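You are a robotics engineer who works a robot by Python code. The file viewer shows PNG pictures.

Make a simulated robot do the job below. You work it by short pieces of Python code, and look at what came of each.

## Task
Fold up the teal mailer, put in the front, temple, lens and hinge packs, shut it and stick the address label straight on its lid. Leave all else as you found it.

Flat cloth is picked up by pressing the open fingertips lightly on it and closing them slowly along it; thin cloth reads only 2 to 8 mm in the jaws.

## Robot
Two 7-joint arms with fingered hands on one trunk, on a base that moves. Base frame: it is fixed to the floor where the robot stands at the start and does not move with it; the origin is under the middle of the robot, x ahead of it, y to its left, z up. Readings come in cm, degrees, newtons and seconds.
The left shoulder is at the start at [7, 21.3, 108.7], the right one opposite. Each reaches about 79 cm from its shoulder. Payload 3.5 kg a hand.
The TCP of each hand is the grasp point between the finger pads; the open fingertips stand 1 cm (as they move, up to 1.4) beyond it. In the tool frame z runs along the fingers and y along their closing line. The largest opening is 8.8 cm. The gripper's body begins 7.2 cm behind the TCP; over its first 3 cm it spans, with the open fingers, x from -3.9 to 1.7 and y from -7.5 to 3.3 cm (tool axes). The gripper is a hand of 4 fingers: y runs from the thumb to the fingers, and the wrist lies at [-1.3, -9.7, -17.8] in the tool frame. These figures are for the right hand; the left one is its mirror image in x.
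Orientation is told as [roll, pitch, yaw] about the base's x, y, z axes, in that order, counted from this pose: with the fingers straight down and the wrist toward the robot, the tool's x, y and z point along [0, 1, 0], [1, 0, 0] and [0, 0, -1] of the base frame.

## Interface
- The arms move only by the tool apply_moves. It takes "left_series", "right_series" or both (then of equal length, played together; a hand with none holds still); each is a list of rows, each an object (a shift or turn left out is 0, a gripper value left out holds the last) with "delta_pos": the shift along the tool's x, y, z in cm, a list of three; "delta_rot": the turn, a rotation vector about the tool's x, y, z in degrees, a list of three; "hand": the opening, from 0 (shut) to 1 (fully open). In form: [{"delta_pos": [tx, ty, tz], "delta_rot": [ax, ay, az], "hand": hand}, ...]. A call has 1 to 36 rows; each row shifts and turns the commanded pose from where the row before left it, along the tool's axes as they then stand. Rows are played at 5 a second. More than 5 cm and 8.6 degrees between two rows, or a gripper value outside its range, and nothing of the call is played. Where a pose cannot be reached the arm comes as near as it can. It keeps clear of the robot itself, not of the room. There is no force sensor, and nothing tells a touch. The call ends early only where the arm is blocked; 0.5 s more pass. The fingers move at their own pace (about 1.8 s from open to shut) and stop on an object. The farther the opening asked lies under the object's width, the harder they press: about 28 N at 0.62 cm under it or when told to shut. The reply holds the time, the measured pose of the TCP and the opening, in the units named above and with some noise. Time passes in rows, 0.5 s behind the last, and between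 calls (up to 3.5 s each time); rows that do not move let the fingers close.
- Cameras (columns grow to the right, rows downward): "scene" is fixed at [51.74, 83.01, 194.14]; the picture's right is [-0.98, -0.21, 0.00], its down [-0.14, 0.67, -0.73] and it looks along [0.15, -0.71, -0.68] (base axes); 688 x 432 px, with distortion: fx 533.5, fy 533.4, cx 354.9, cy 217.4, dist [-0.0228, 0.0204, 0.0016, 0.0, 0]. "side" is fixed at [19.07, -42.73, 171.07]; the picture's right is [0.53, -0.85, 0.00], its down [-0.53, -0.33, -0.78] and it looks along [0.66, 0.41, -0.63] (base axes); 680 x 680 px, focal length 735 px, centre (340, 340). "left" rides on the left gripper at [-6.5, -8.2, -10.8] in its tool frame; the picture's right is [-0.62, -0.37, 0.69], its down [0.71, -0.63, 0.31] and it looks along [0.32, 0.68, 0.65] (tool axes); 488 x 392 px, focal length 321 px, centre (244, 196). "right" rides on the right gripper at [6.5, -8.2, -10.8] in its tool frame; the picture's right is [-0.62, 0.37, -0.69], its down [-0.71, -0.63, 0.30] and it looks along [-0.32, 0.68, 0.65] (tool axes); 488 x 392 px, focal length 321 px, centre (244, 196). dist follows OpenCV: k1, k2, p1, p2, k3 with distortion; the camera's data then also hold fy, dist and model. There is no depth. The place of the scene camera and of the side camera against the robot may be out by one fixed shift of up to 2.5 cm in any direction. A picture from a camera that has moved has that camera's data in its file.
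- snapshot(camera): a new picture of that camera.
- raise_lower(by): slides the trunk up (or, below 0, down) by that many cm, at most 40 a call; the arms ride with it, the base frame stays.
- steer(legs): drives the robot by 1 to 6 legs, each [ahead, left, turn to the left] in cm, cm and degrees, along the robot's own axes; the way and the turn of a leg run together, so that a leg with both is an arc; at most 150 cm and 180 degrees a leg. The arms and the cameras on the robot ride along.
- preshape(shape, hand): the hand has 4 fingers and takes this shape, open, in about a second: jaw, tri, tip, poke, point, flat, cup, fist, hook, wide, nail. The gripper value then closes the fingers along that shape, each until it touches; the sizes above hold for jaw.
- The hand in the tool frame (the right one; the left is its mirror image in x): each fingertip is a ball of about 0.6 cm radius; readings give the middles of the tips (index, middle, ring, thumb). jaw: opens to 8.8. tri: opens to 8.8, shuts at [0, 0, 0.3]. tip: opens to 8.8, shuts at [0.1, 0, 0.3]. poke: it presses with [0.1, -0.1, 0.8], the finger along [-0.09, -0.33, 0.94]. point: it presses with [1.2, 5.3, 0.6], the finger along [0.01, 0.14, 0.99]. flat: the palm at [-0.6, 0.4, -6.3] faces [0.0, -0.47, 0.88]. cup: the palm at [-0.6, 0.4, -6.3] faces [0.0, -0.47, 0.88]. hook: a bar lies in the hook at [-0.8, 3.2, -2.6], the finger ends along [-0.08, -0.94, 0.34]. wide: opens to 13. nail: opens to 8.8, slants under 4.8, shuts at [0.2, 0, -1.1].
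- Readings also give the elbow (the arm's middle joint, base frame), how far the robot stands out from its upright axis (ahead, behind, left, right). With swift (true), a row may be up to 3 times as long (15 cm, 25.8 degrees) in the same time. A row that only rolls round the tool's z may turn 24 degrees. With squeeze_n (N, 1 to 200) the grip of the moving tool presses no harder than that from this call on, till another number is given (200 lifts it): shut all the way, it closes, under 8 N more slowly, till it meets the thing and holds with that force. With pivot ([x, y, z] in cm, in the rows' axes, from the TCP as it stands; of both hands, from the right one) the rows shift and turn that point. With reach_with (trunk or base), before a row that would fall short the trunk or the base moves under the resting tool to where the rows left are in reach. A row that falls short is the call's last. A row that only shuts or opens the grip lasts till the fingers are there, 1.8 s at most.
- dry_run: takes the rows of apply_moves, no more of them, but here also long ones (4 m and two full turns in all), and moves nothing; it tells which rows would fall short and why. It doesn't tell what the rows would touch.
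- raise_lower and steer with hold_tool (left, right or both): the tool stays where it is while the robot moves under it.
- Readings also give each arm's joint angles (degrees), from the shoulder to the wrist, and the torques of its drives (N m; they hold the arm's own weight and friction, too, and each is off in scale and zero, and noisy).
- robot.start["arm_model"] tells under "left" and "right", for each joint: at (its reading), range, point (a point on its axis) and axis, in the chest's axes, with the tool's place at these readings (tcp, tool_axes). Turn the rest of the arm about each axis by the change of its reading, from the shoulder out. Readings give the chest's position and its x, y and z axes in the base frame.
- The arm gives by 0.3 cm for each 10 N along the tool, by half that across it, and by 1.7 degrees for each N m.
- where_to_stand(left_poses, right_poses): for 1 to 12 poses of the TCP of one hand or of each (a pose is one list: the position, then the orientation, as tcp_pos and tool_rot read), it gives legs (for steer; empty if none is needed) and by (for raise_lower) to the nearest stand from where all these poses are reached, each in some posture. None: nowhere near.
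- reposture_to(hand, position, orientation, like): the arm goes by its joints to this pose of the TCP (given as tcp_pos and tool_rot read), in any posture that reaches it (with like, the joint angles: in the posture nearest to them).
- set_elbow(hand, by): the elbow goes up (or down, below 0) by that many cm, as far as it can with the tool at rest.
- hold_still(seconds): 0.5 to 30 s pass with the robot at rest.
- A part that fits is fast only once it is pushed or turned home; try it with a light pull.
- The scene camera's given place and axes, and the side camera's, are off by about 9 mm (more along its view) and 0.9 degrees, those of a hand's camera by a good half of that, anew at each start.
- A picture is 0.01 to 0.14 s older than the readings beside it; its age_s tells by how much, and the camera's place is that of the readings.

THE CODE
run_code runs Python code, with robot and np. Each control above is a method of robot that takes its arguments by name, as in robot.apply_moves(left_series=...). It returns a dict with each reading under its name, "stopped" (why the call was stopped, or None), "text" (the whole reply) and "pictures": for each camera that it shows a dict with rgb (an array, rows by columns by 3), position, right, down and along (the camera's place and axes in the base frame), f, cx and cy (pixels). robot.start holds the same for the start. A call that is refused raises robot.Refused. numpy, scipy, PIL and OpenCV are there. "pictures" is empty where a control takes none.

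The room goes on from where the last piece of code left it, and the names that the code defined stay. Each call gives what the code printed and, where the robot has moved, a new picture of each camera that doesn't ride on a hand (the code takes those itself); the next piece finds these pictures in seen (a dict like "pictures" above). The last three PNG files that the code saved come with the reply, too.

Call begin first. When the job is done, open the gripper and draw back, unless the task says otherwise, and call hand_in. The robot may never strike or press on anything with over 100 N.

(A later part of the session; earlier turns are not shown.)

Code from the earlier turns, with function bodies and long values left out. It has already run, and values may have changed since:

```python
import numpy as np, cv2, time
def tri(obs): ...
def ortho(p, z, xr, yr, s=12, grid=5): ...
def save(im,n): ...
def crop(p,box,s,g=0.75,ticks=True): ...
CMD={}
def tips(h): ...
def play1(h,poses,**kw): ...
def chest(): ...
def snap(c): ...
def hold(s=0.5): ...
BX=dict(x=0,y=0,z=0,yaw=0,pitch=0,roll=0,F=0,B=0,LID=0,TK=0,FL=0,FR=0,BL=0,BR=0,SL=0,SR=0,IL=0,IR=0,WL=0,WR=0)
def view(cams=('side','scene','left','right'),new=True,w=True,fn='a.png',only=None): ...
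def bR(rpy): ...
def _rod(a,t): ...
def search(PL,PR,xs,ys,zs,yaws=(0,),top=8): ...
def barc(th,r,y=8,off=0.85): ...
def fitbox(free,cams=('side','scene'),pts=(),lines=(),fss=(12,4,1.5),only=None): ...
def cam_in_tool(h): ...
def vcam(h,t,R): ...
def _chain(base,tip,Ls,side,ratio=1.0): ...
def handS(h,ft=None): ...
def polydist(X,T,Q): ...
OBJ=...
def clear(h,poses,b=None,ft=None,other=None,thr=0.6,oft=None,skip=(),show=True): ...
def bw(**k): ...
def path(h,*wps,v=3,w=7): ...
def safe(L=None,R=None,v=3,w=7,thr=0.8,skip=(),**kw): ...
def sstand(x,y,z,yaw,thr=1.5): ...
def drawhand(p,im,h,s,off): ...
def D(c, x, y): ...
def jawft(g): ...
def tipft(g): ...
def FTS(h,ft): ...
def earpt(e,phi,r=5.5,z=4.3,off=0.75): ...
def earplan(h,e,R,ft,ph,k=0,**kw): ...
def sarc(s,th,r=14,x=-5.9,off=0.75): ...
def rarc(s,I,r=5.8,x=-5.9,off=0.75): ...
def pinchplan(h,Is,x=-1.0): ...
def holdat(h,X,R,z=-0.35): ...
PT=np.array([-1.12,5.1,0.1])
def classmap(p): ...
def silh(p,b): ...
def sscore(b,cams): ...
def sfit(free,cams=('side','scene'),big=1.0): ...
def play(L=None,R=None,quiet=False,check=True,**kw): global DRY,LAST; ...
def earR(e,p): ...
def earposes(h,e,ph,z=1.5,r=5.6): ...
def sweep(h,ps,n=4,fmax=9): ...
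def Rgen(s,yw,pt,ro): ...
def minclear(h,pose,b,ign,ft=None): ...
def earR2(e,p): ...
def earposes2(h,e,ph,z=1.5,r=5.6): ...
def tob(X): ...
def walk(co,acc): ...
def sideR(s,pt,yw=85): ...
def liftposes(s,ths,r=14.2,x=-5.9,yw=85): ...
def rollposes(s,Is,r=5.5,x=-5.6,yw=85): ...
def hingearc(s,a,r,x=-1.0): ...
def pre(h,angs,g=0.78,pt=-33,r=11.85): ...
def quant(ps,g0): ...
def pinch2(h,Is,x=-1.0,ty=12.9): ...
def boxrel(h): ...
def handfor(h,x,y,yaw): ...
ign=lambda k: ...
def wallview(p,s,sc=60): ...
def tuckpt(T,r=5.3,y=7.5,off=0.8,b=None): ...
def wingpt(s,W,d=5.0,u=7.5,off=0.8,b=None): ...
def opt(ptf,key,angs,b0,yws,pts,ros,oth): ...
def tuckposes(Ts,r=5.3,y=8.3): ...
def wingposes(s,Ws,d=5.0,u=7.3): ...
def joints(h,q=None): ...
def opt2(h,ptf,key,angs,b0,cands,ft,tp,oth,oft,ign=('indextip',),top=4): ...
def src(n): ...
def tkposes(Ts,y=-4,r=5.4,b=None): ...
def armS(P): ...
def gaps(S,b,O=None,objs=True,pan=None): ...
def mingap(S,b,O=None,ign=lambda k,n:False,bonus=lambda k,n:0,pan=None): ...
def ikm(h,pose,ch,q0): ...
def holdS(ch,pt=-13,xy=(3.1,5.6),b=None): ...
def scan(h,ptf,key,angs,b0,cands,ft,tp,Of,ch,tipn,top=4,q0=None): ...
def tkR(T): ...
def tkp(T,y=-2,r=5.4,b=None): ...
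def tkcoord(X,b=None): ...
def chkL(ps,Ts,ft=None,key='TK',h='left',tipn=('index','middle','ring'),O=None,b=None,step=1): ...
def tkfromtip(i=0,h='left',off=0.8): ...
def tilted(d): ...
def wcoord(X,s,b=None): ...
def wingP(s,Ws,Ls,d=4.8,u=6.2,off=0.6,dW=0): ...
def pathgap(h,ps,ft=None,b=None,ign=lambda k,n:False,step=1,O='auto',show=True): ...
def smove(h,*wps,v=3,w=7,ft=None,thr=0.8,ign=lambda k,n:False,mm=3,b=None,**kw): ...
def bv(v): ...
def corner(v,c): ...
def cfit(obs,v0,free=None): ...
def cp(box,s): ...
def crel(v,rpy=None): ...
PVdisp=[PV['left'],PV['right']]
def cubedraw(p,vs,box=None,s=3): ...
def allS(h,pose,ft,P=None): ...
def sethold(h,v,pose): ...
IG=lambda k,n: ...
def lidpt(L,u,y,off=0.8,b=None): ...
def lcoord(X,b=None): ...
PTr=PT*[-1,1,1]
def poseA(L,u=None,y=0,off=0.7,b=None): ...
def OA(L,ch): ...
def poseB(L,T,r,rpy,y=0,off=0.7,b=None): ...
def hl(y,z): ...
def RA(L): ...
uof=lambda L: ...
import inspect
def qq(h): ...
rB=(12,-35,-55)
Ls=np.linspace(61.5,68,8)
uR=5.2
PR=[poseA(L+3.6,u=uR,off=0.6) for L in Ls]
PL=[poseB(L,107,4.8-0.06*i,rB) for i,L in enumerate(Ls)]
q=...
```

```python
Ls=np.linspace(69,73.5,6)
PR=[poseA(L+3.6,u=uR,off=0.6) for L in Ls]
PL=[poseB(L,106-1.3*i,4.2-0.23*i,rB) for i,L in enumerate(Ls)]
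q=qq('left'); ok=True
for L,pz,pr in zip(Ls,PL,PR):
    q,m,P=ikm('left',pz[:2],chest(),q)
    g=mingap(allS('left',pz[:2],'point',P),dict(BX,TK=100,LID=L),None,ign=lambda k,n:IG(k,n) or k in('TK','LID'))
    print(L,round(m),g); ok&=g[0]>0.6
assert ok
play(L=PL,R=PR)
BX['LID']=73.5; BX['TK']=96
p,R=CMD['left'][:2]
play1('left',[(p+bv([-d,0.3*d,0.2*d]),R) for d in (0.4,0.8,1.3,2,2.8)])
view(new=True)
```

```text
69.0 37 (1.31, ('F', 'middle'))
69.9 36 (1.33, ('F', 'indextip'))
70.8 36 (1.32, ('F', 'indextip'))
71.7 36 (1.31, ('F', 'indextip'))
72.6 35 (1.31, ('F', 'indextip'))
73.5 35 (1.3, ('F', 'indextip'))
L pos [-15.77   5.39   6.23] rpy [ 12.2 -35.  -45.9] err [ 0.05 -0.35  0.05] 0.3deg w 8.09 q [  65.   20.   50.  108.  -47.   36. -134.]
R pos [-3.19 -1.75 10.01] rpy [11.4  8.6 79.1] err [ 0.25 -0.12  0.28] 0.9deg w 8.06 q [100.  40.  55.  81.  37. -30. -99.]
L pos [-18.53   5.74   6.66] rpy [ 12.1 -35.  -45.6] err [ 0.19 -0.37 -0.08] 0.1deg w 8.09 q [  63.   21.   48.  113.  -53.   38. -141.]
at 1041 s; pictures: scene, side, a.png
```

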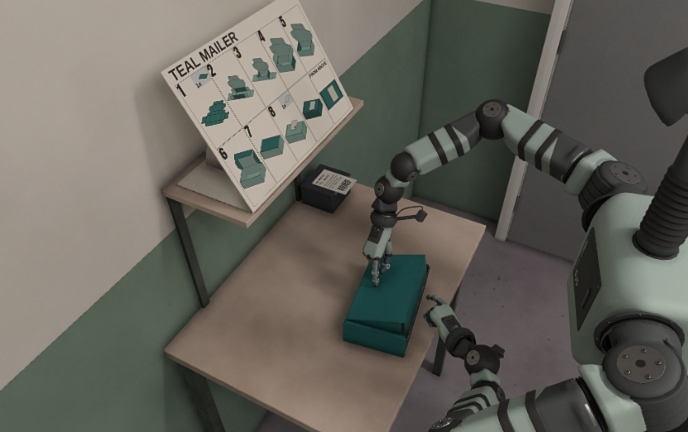

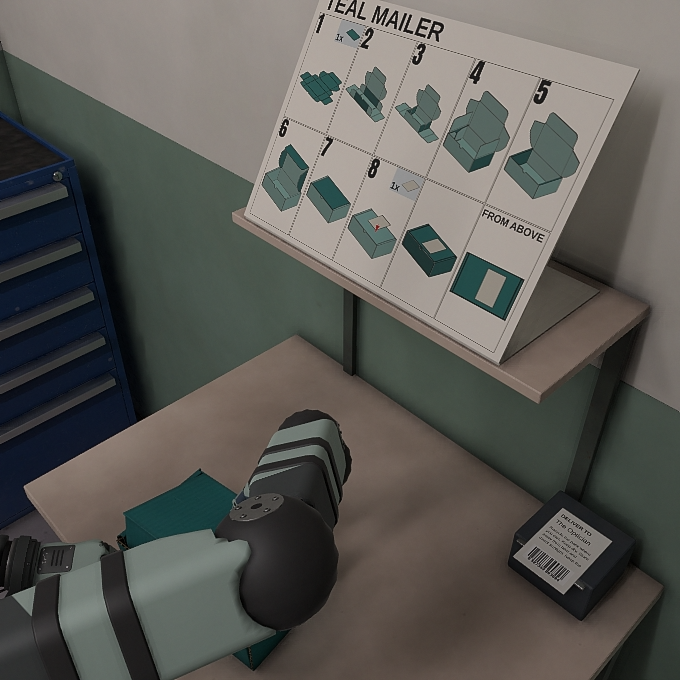

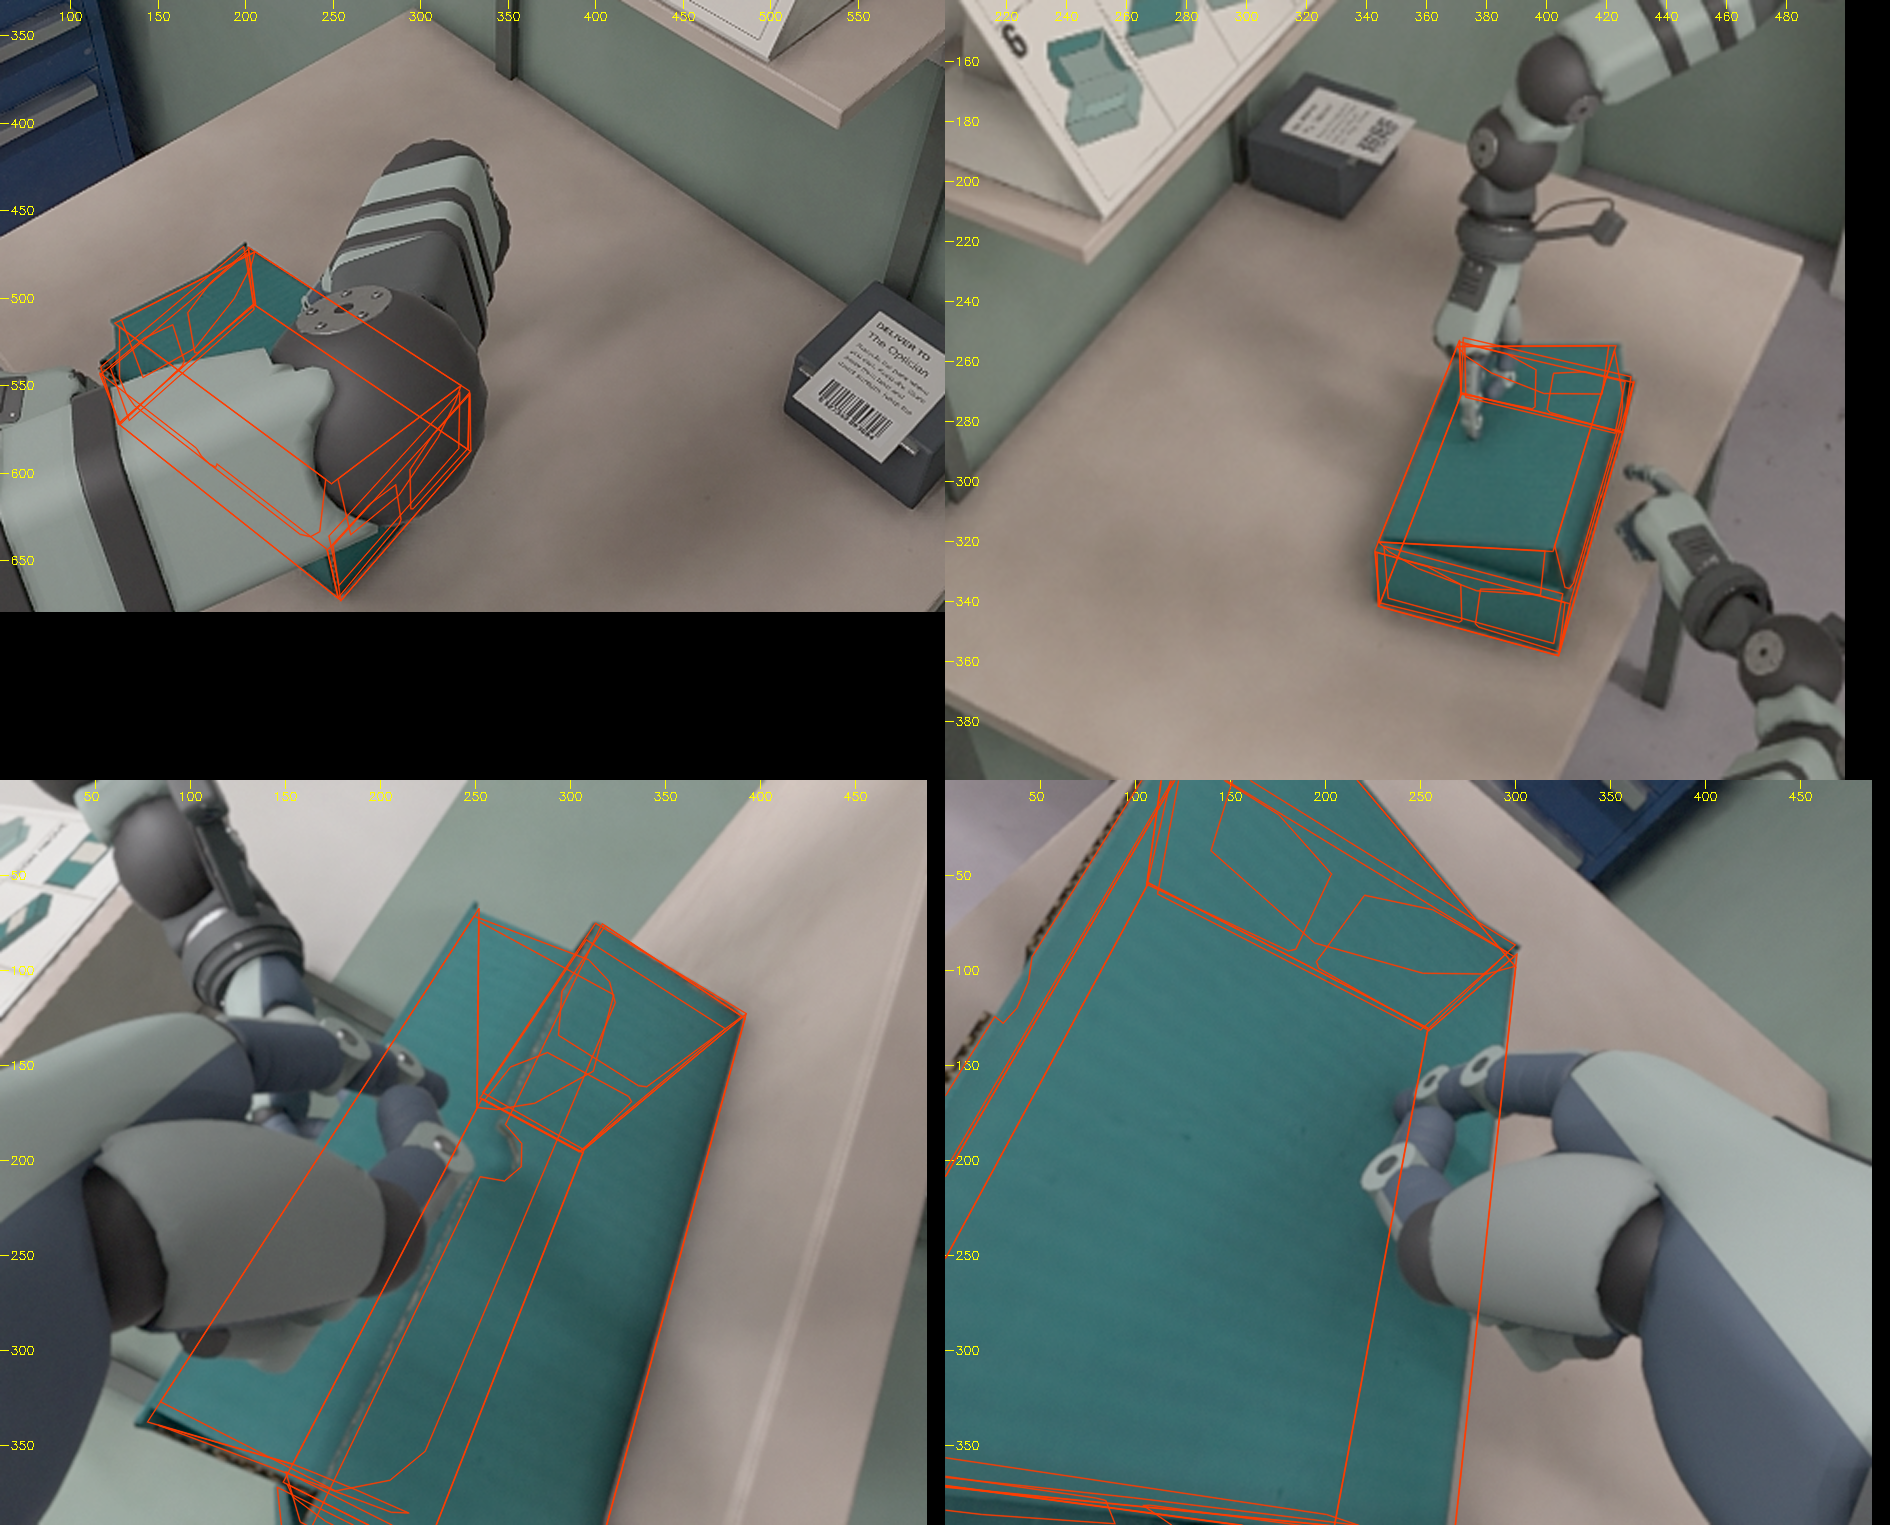

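```python
Ls=np.linspace(74.5,84.5,11)
PR=[poseA(L+3.8,u=uR,off=0.6) for L in Ls]
q=qq('right'); ok=True
for L,pz in zip(Ls,PR):
    q,m,P=ikm('right',pz[:2],chest(),q)
    g=mingap(allS('right',pz[:2],'point',P),dict(BX,LID=L),None,ign=lambda k,n:IG(k,n) or n in('indextip',))
    print(L,round(m),g); ok&=g[0]>0.0
play(R=PR)
BX['LID']=84.5; BX['TK']=92
view(new=True)
sfit(['x','y','yaw','LID'],cams=('side','scene','left'),big=0.5)
print(lcoord(tips('right')[0]))
view(new=False)
```

```text
74.5 59 (0.67, ('LID', 'index'))
75.5 58 (0.67, ('LID', 'index'))
76.5 58 (0.67, ('LID', 'index'))
77.5 58 (0.67, ('LID', 'index'))
78.5 58 (0.68, ('LID', 'index'))
79.5 58 (0.68, ('LID', 'index'))
80.5 58 (0.68, ('LID', 'index'))
81.5 58 (0.68, ('LID', 'index'))
82.5 57 (0.68, ('LID', 'index'))
83.5 57 (0.67, ('LID', 'index'))
84.5 56 (0.67, ('LID', 'index'))
R pos [-3.65 -1.96  8.64] rpy [ 6.6  5.6 79.3] err [ 0.07 -0.25  0.1 ] 0.5deg w 0.0 q [  99.   44.   55.   87.   32.  -23. -102.]
{'x': -6.42, 'y': 3.21, 'yaw': 9.66, 'LID': 84.3}
[ 5.29 -0.09  0.49]
at 1044 s; pictures: scene, side, a.png
```

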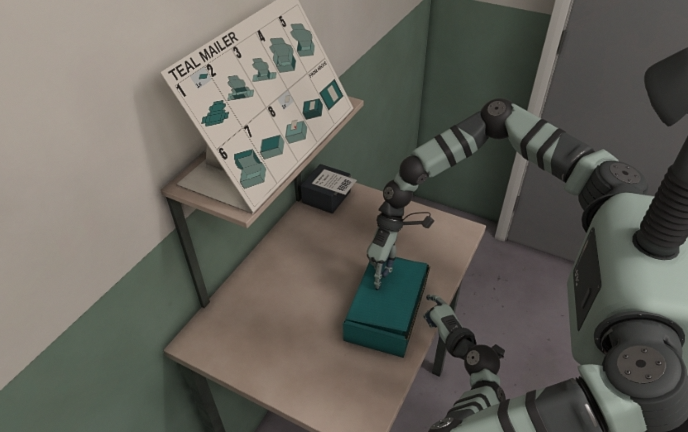

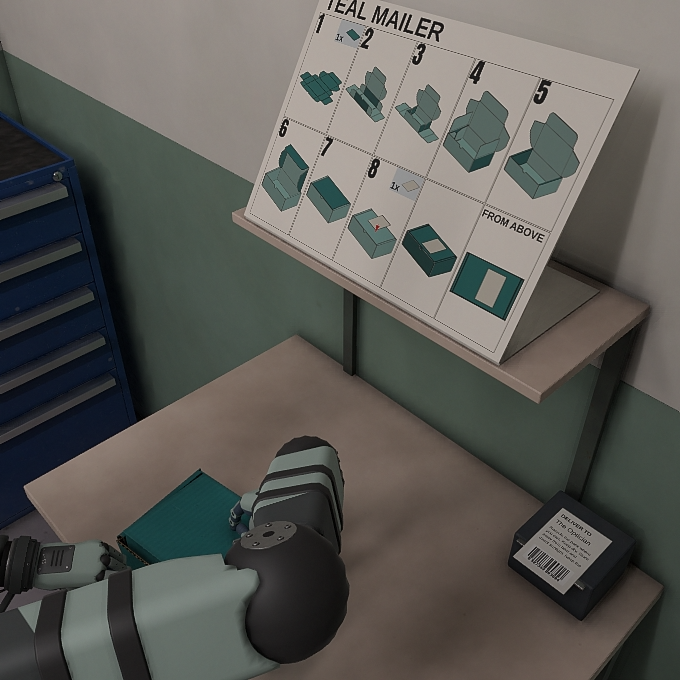

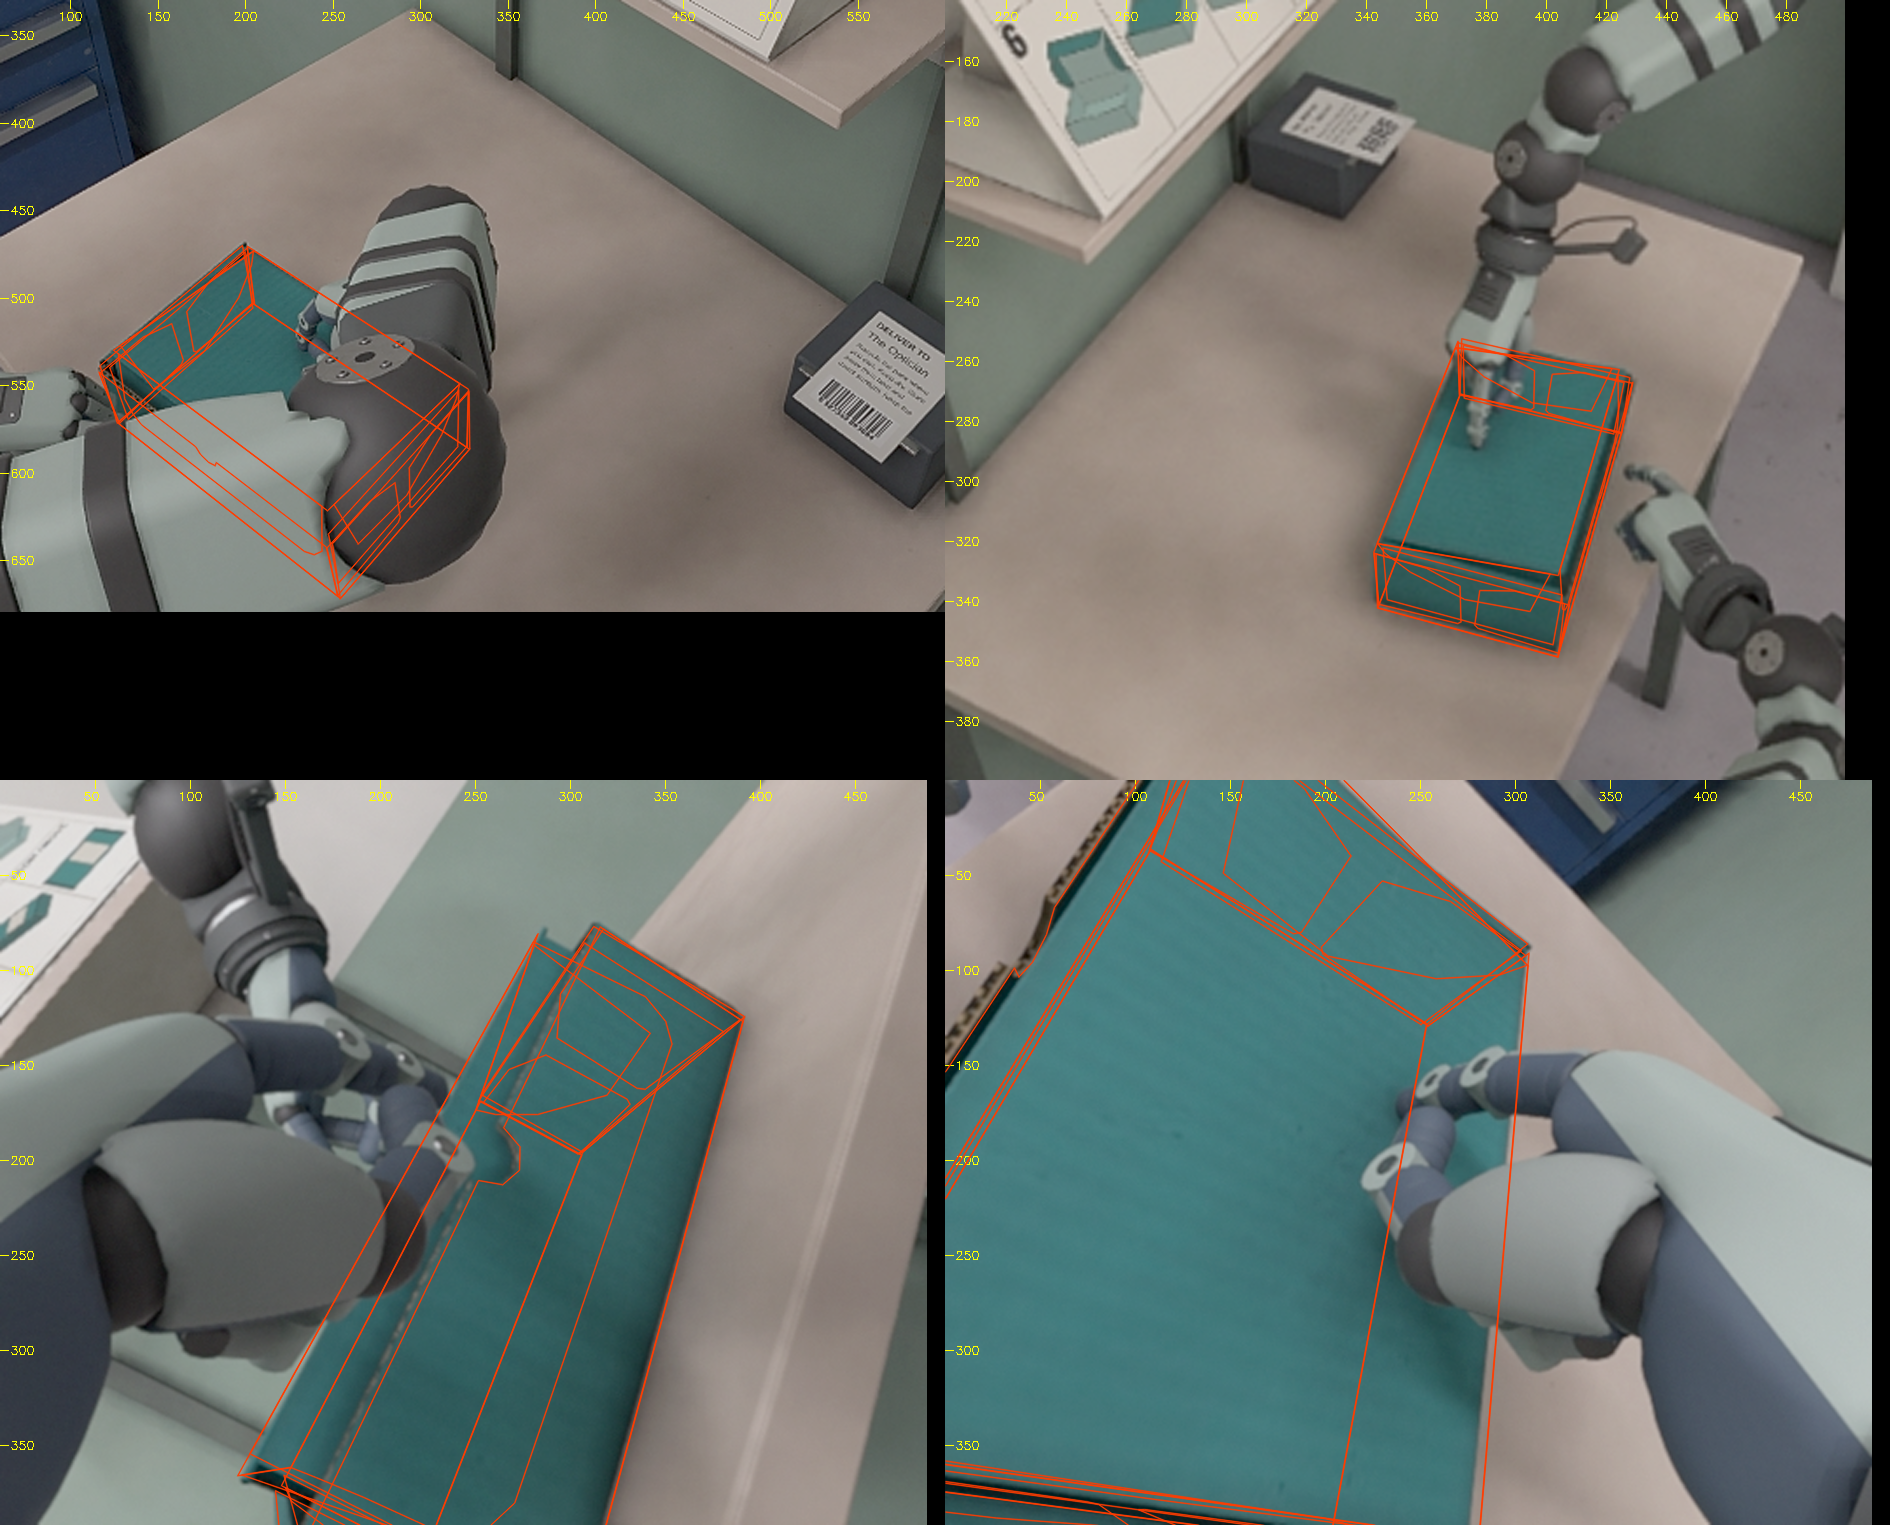

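```python
Ls=np.linspace(85.3,92.5,8)
PR=[poseA(L+4.2,u=5.3,off=0.6) for L in Ls]
play(R=PR)
BX['LID']=92; BX['TK']=88
view(new=True)
sfit(['LID'],cams=('side','scene','left'),big=0.5)
print(lcoord(tips('right')[0]))
view(new=False,w=False)
```

```text
R pos [-3.62 -1.66  8.  ] rpy [ 5.   4.1 79.4] err [ 0.23 -0.07  0.29] 0.9deg w 8.07 q [  98.   44.   55.   88.   29.  -21. -103.]
{'LID': 87.0}
[ 5.28 -0.12  0.18]
at 1046 s; pictures: scene, side, a.png
```

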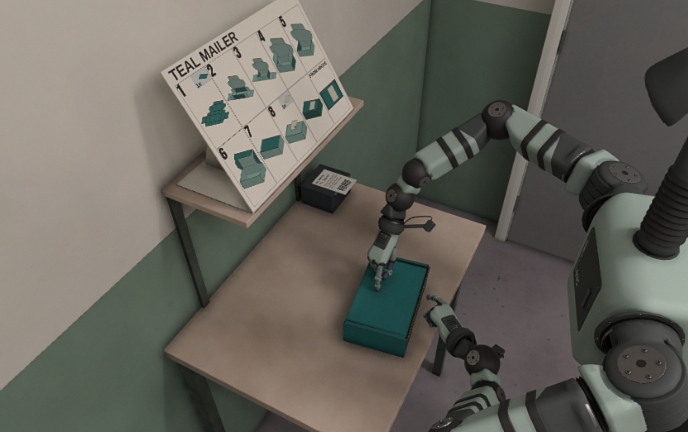

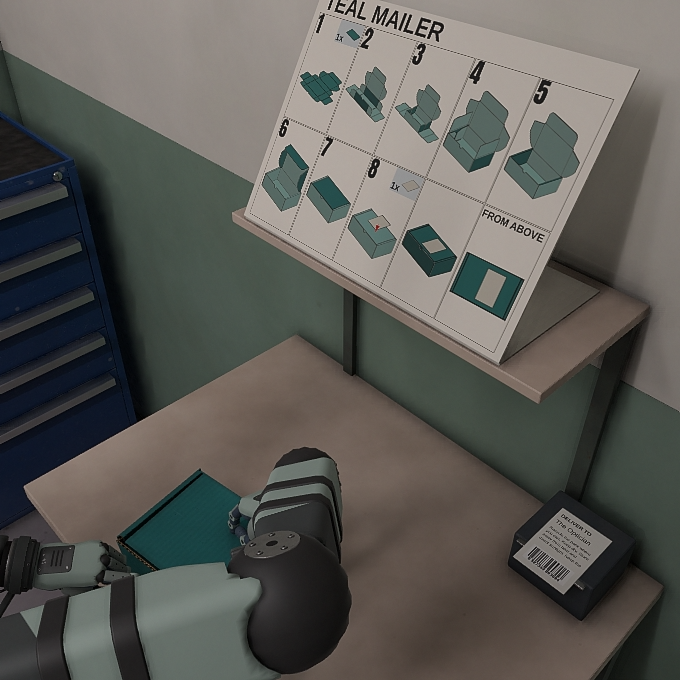

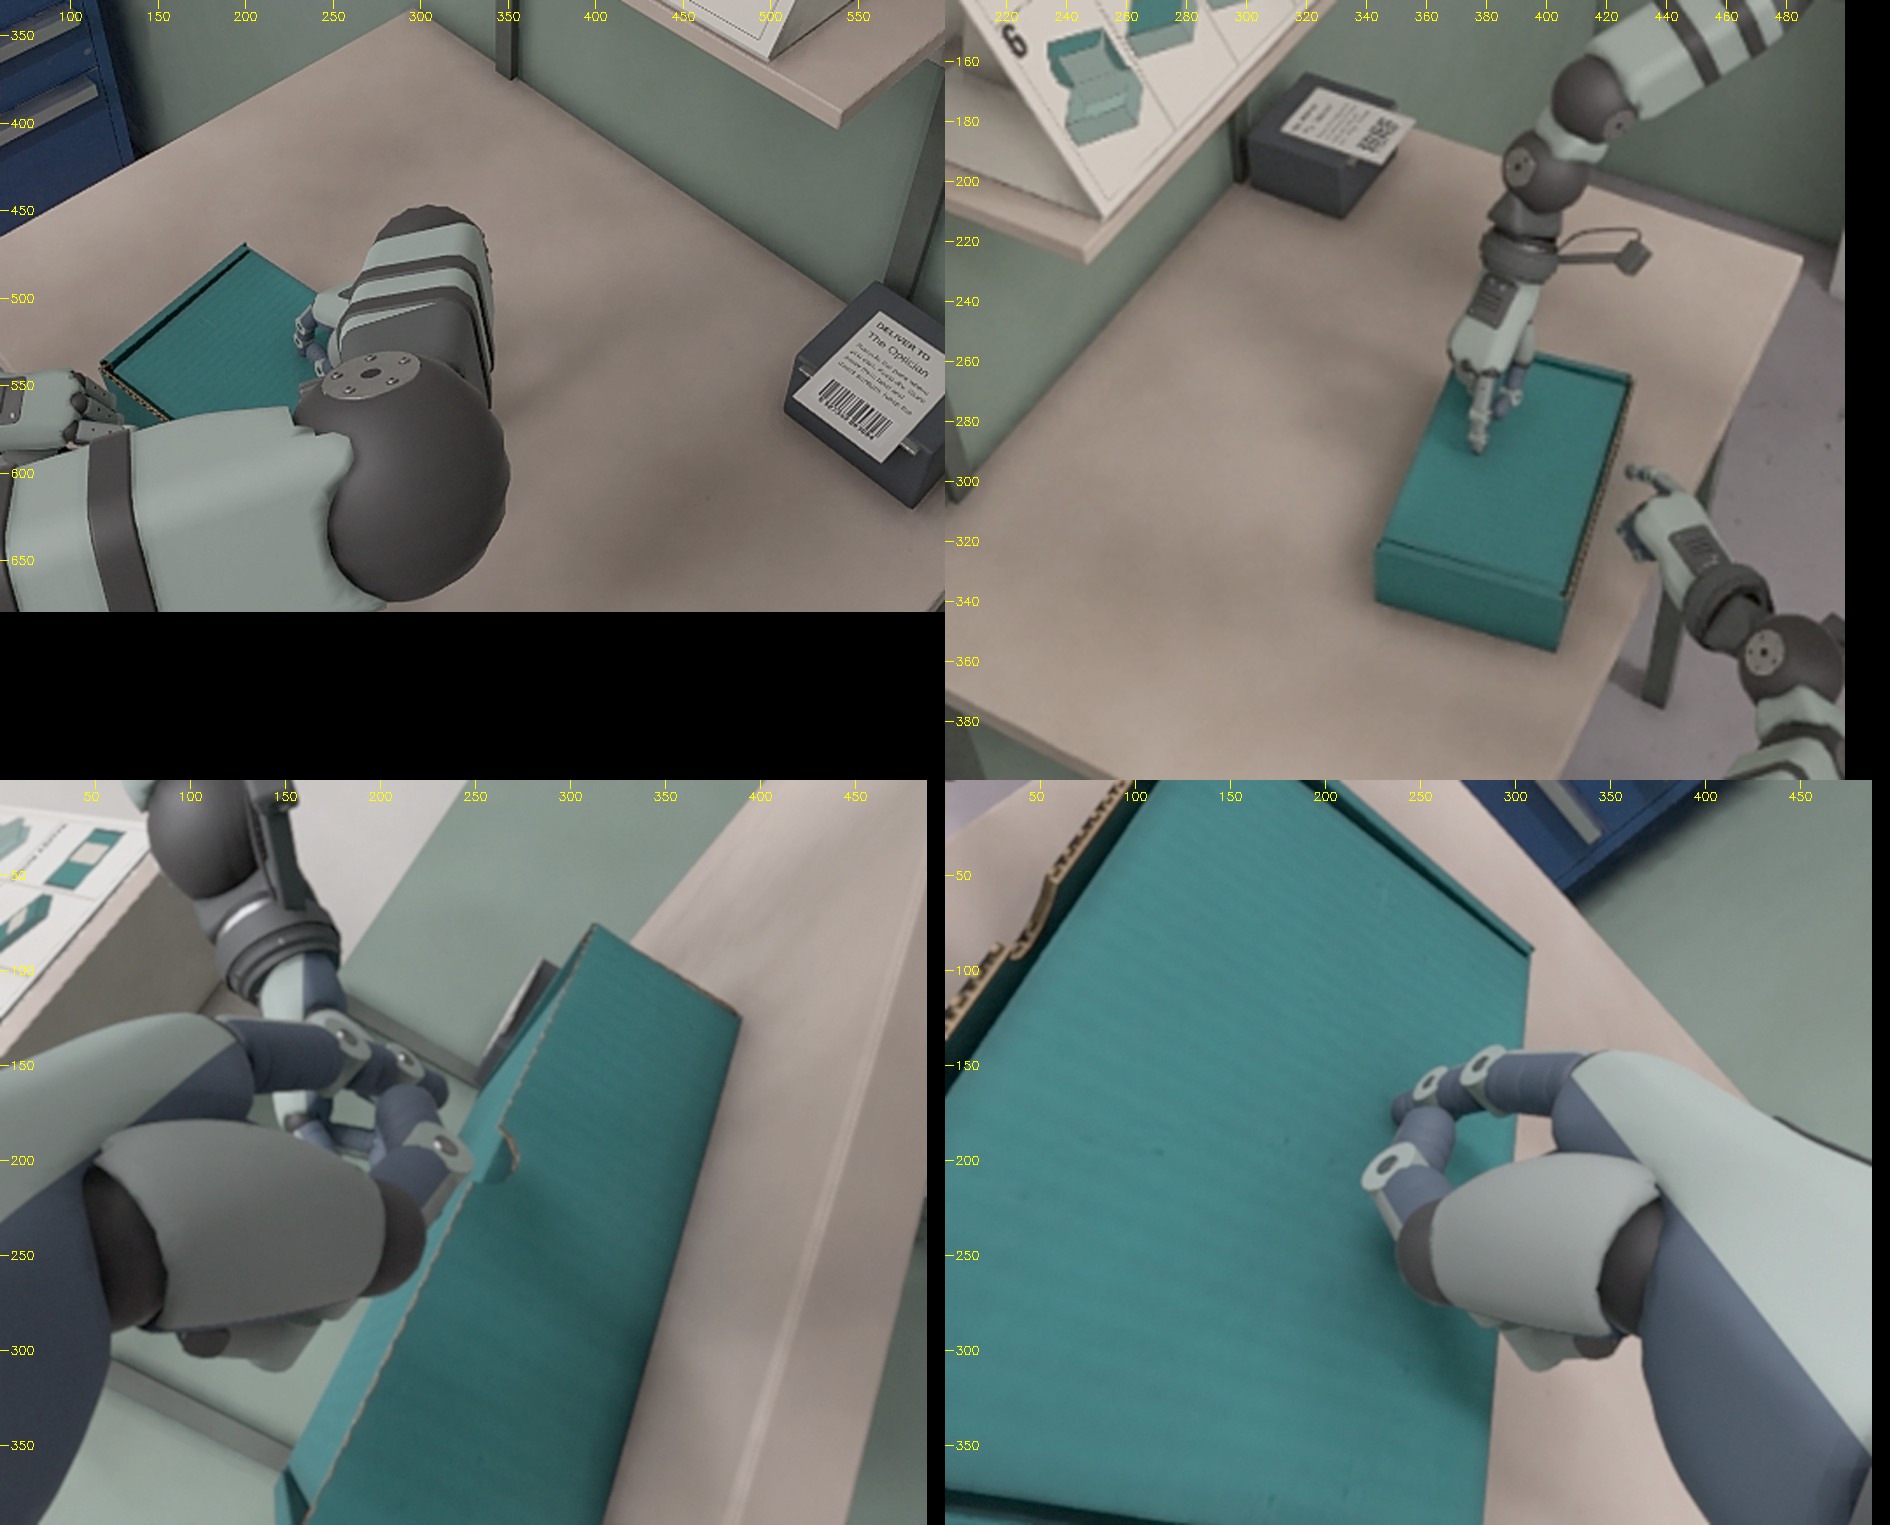

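```python
BX['LID']=92.5
p,R=CMD['right'][:2]
play1('right',[(p+np.array([0,0,d]),R) for d in (0.2,0.4,0.6,0.8,1.0,1.3,1.6,2.0,2.5,3)])
hold(1.0)
view(new=True,w=False)
```

```text
R pos [-3.62 -1.86 10.65] rpy [ 5.1  4.7 79.5] err [ 0.23 -0.27 -0.06] 0.4deg w 0.02 q [ 100.   46.   58.   90.   35.  -21. -103.]
at 1050 s; pictures: scene, side, a.png
```

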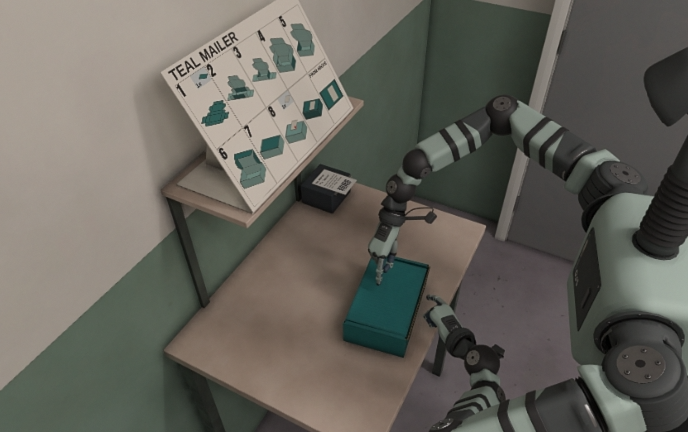

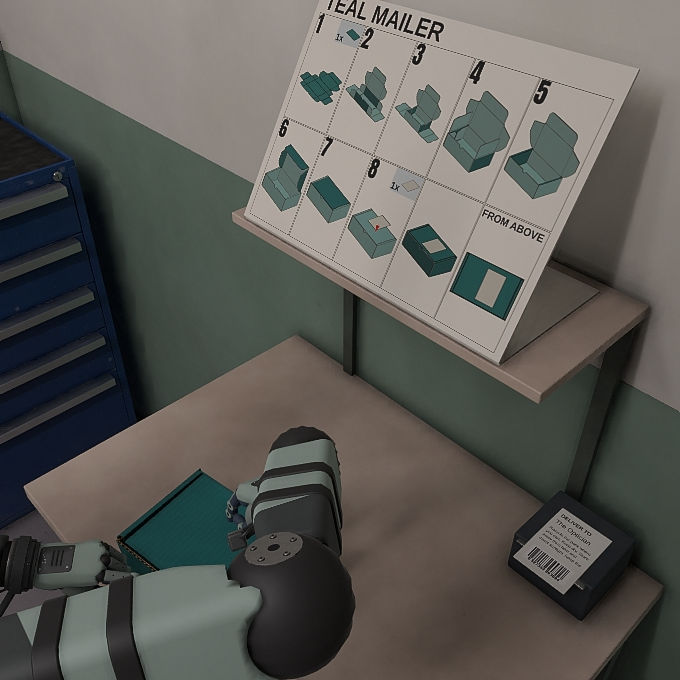

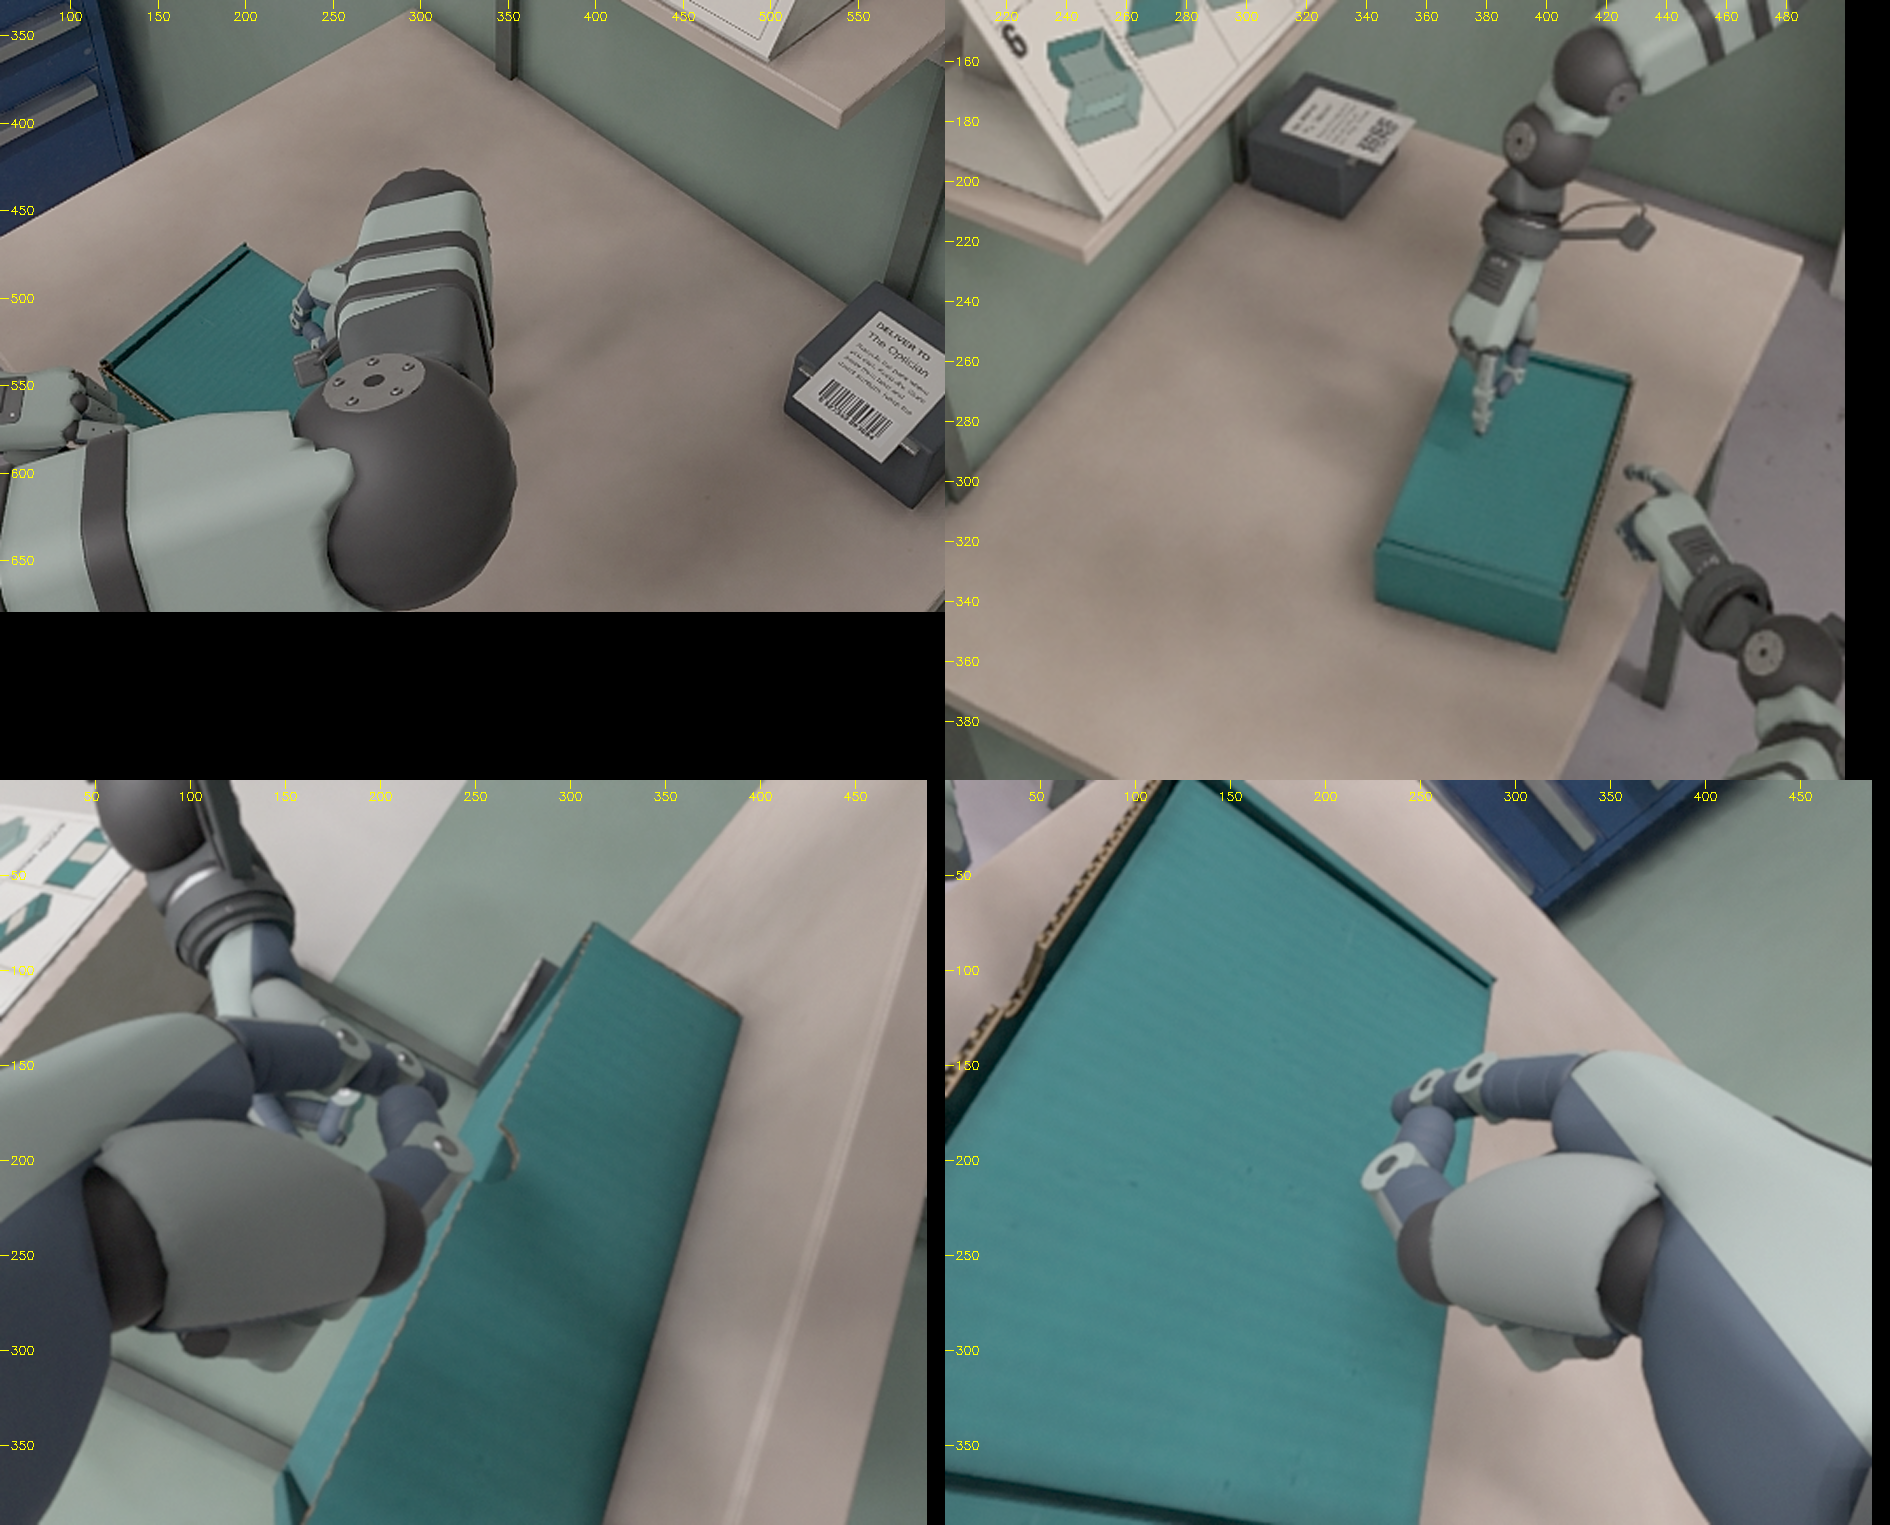

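```python
p,R=CMD['left'][:2]
smove('left',(p+np.array([-1,8,4]),bR((6,-35,-65))),(np.array([-14,28,18]),bR((0,-30,-60))),ft='point',ign=IG)
p,R=CMD['right'][:2]
smove('right',(p+np.array([0,-2,6]),R),ft='point',ign=IG)
s=snap('side')
save(crop(s,(330,150,560,350),6),'b.png')
save(crop(s,(490,475,650,635),8),'c.png')
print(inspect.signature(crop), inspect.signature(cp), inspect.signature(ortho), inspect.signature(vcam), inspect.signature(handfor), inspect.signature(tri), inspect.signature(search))
print(OBJ)
print(type(PVdisp), len(PVdisp))
```

```text
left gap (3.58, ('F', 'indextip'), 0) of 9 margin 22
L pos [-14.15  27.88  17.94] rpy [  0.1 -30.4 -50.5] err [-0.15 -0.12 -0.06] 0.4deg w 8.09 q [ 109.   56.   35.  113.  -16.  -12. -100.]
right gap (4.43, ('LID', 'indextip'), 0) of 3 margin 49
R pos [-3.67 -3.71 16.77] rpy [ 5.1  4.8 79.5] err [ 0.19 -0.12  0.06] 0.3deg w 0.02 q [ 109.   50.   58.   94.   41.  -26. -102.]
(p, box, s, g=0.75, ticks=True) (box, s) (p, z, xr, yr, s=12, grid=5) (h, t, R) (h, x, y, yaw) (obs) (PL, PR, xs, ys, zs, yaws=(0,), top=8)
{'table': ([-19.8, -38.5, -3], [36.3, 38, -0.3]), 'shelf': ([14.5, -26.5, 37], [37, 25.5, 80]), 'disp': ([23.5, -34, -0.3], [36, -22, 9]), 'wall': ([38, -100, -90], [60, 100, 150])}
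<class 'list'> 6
at 1054 s; pictures: scene, side, b.png, c.png
```

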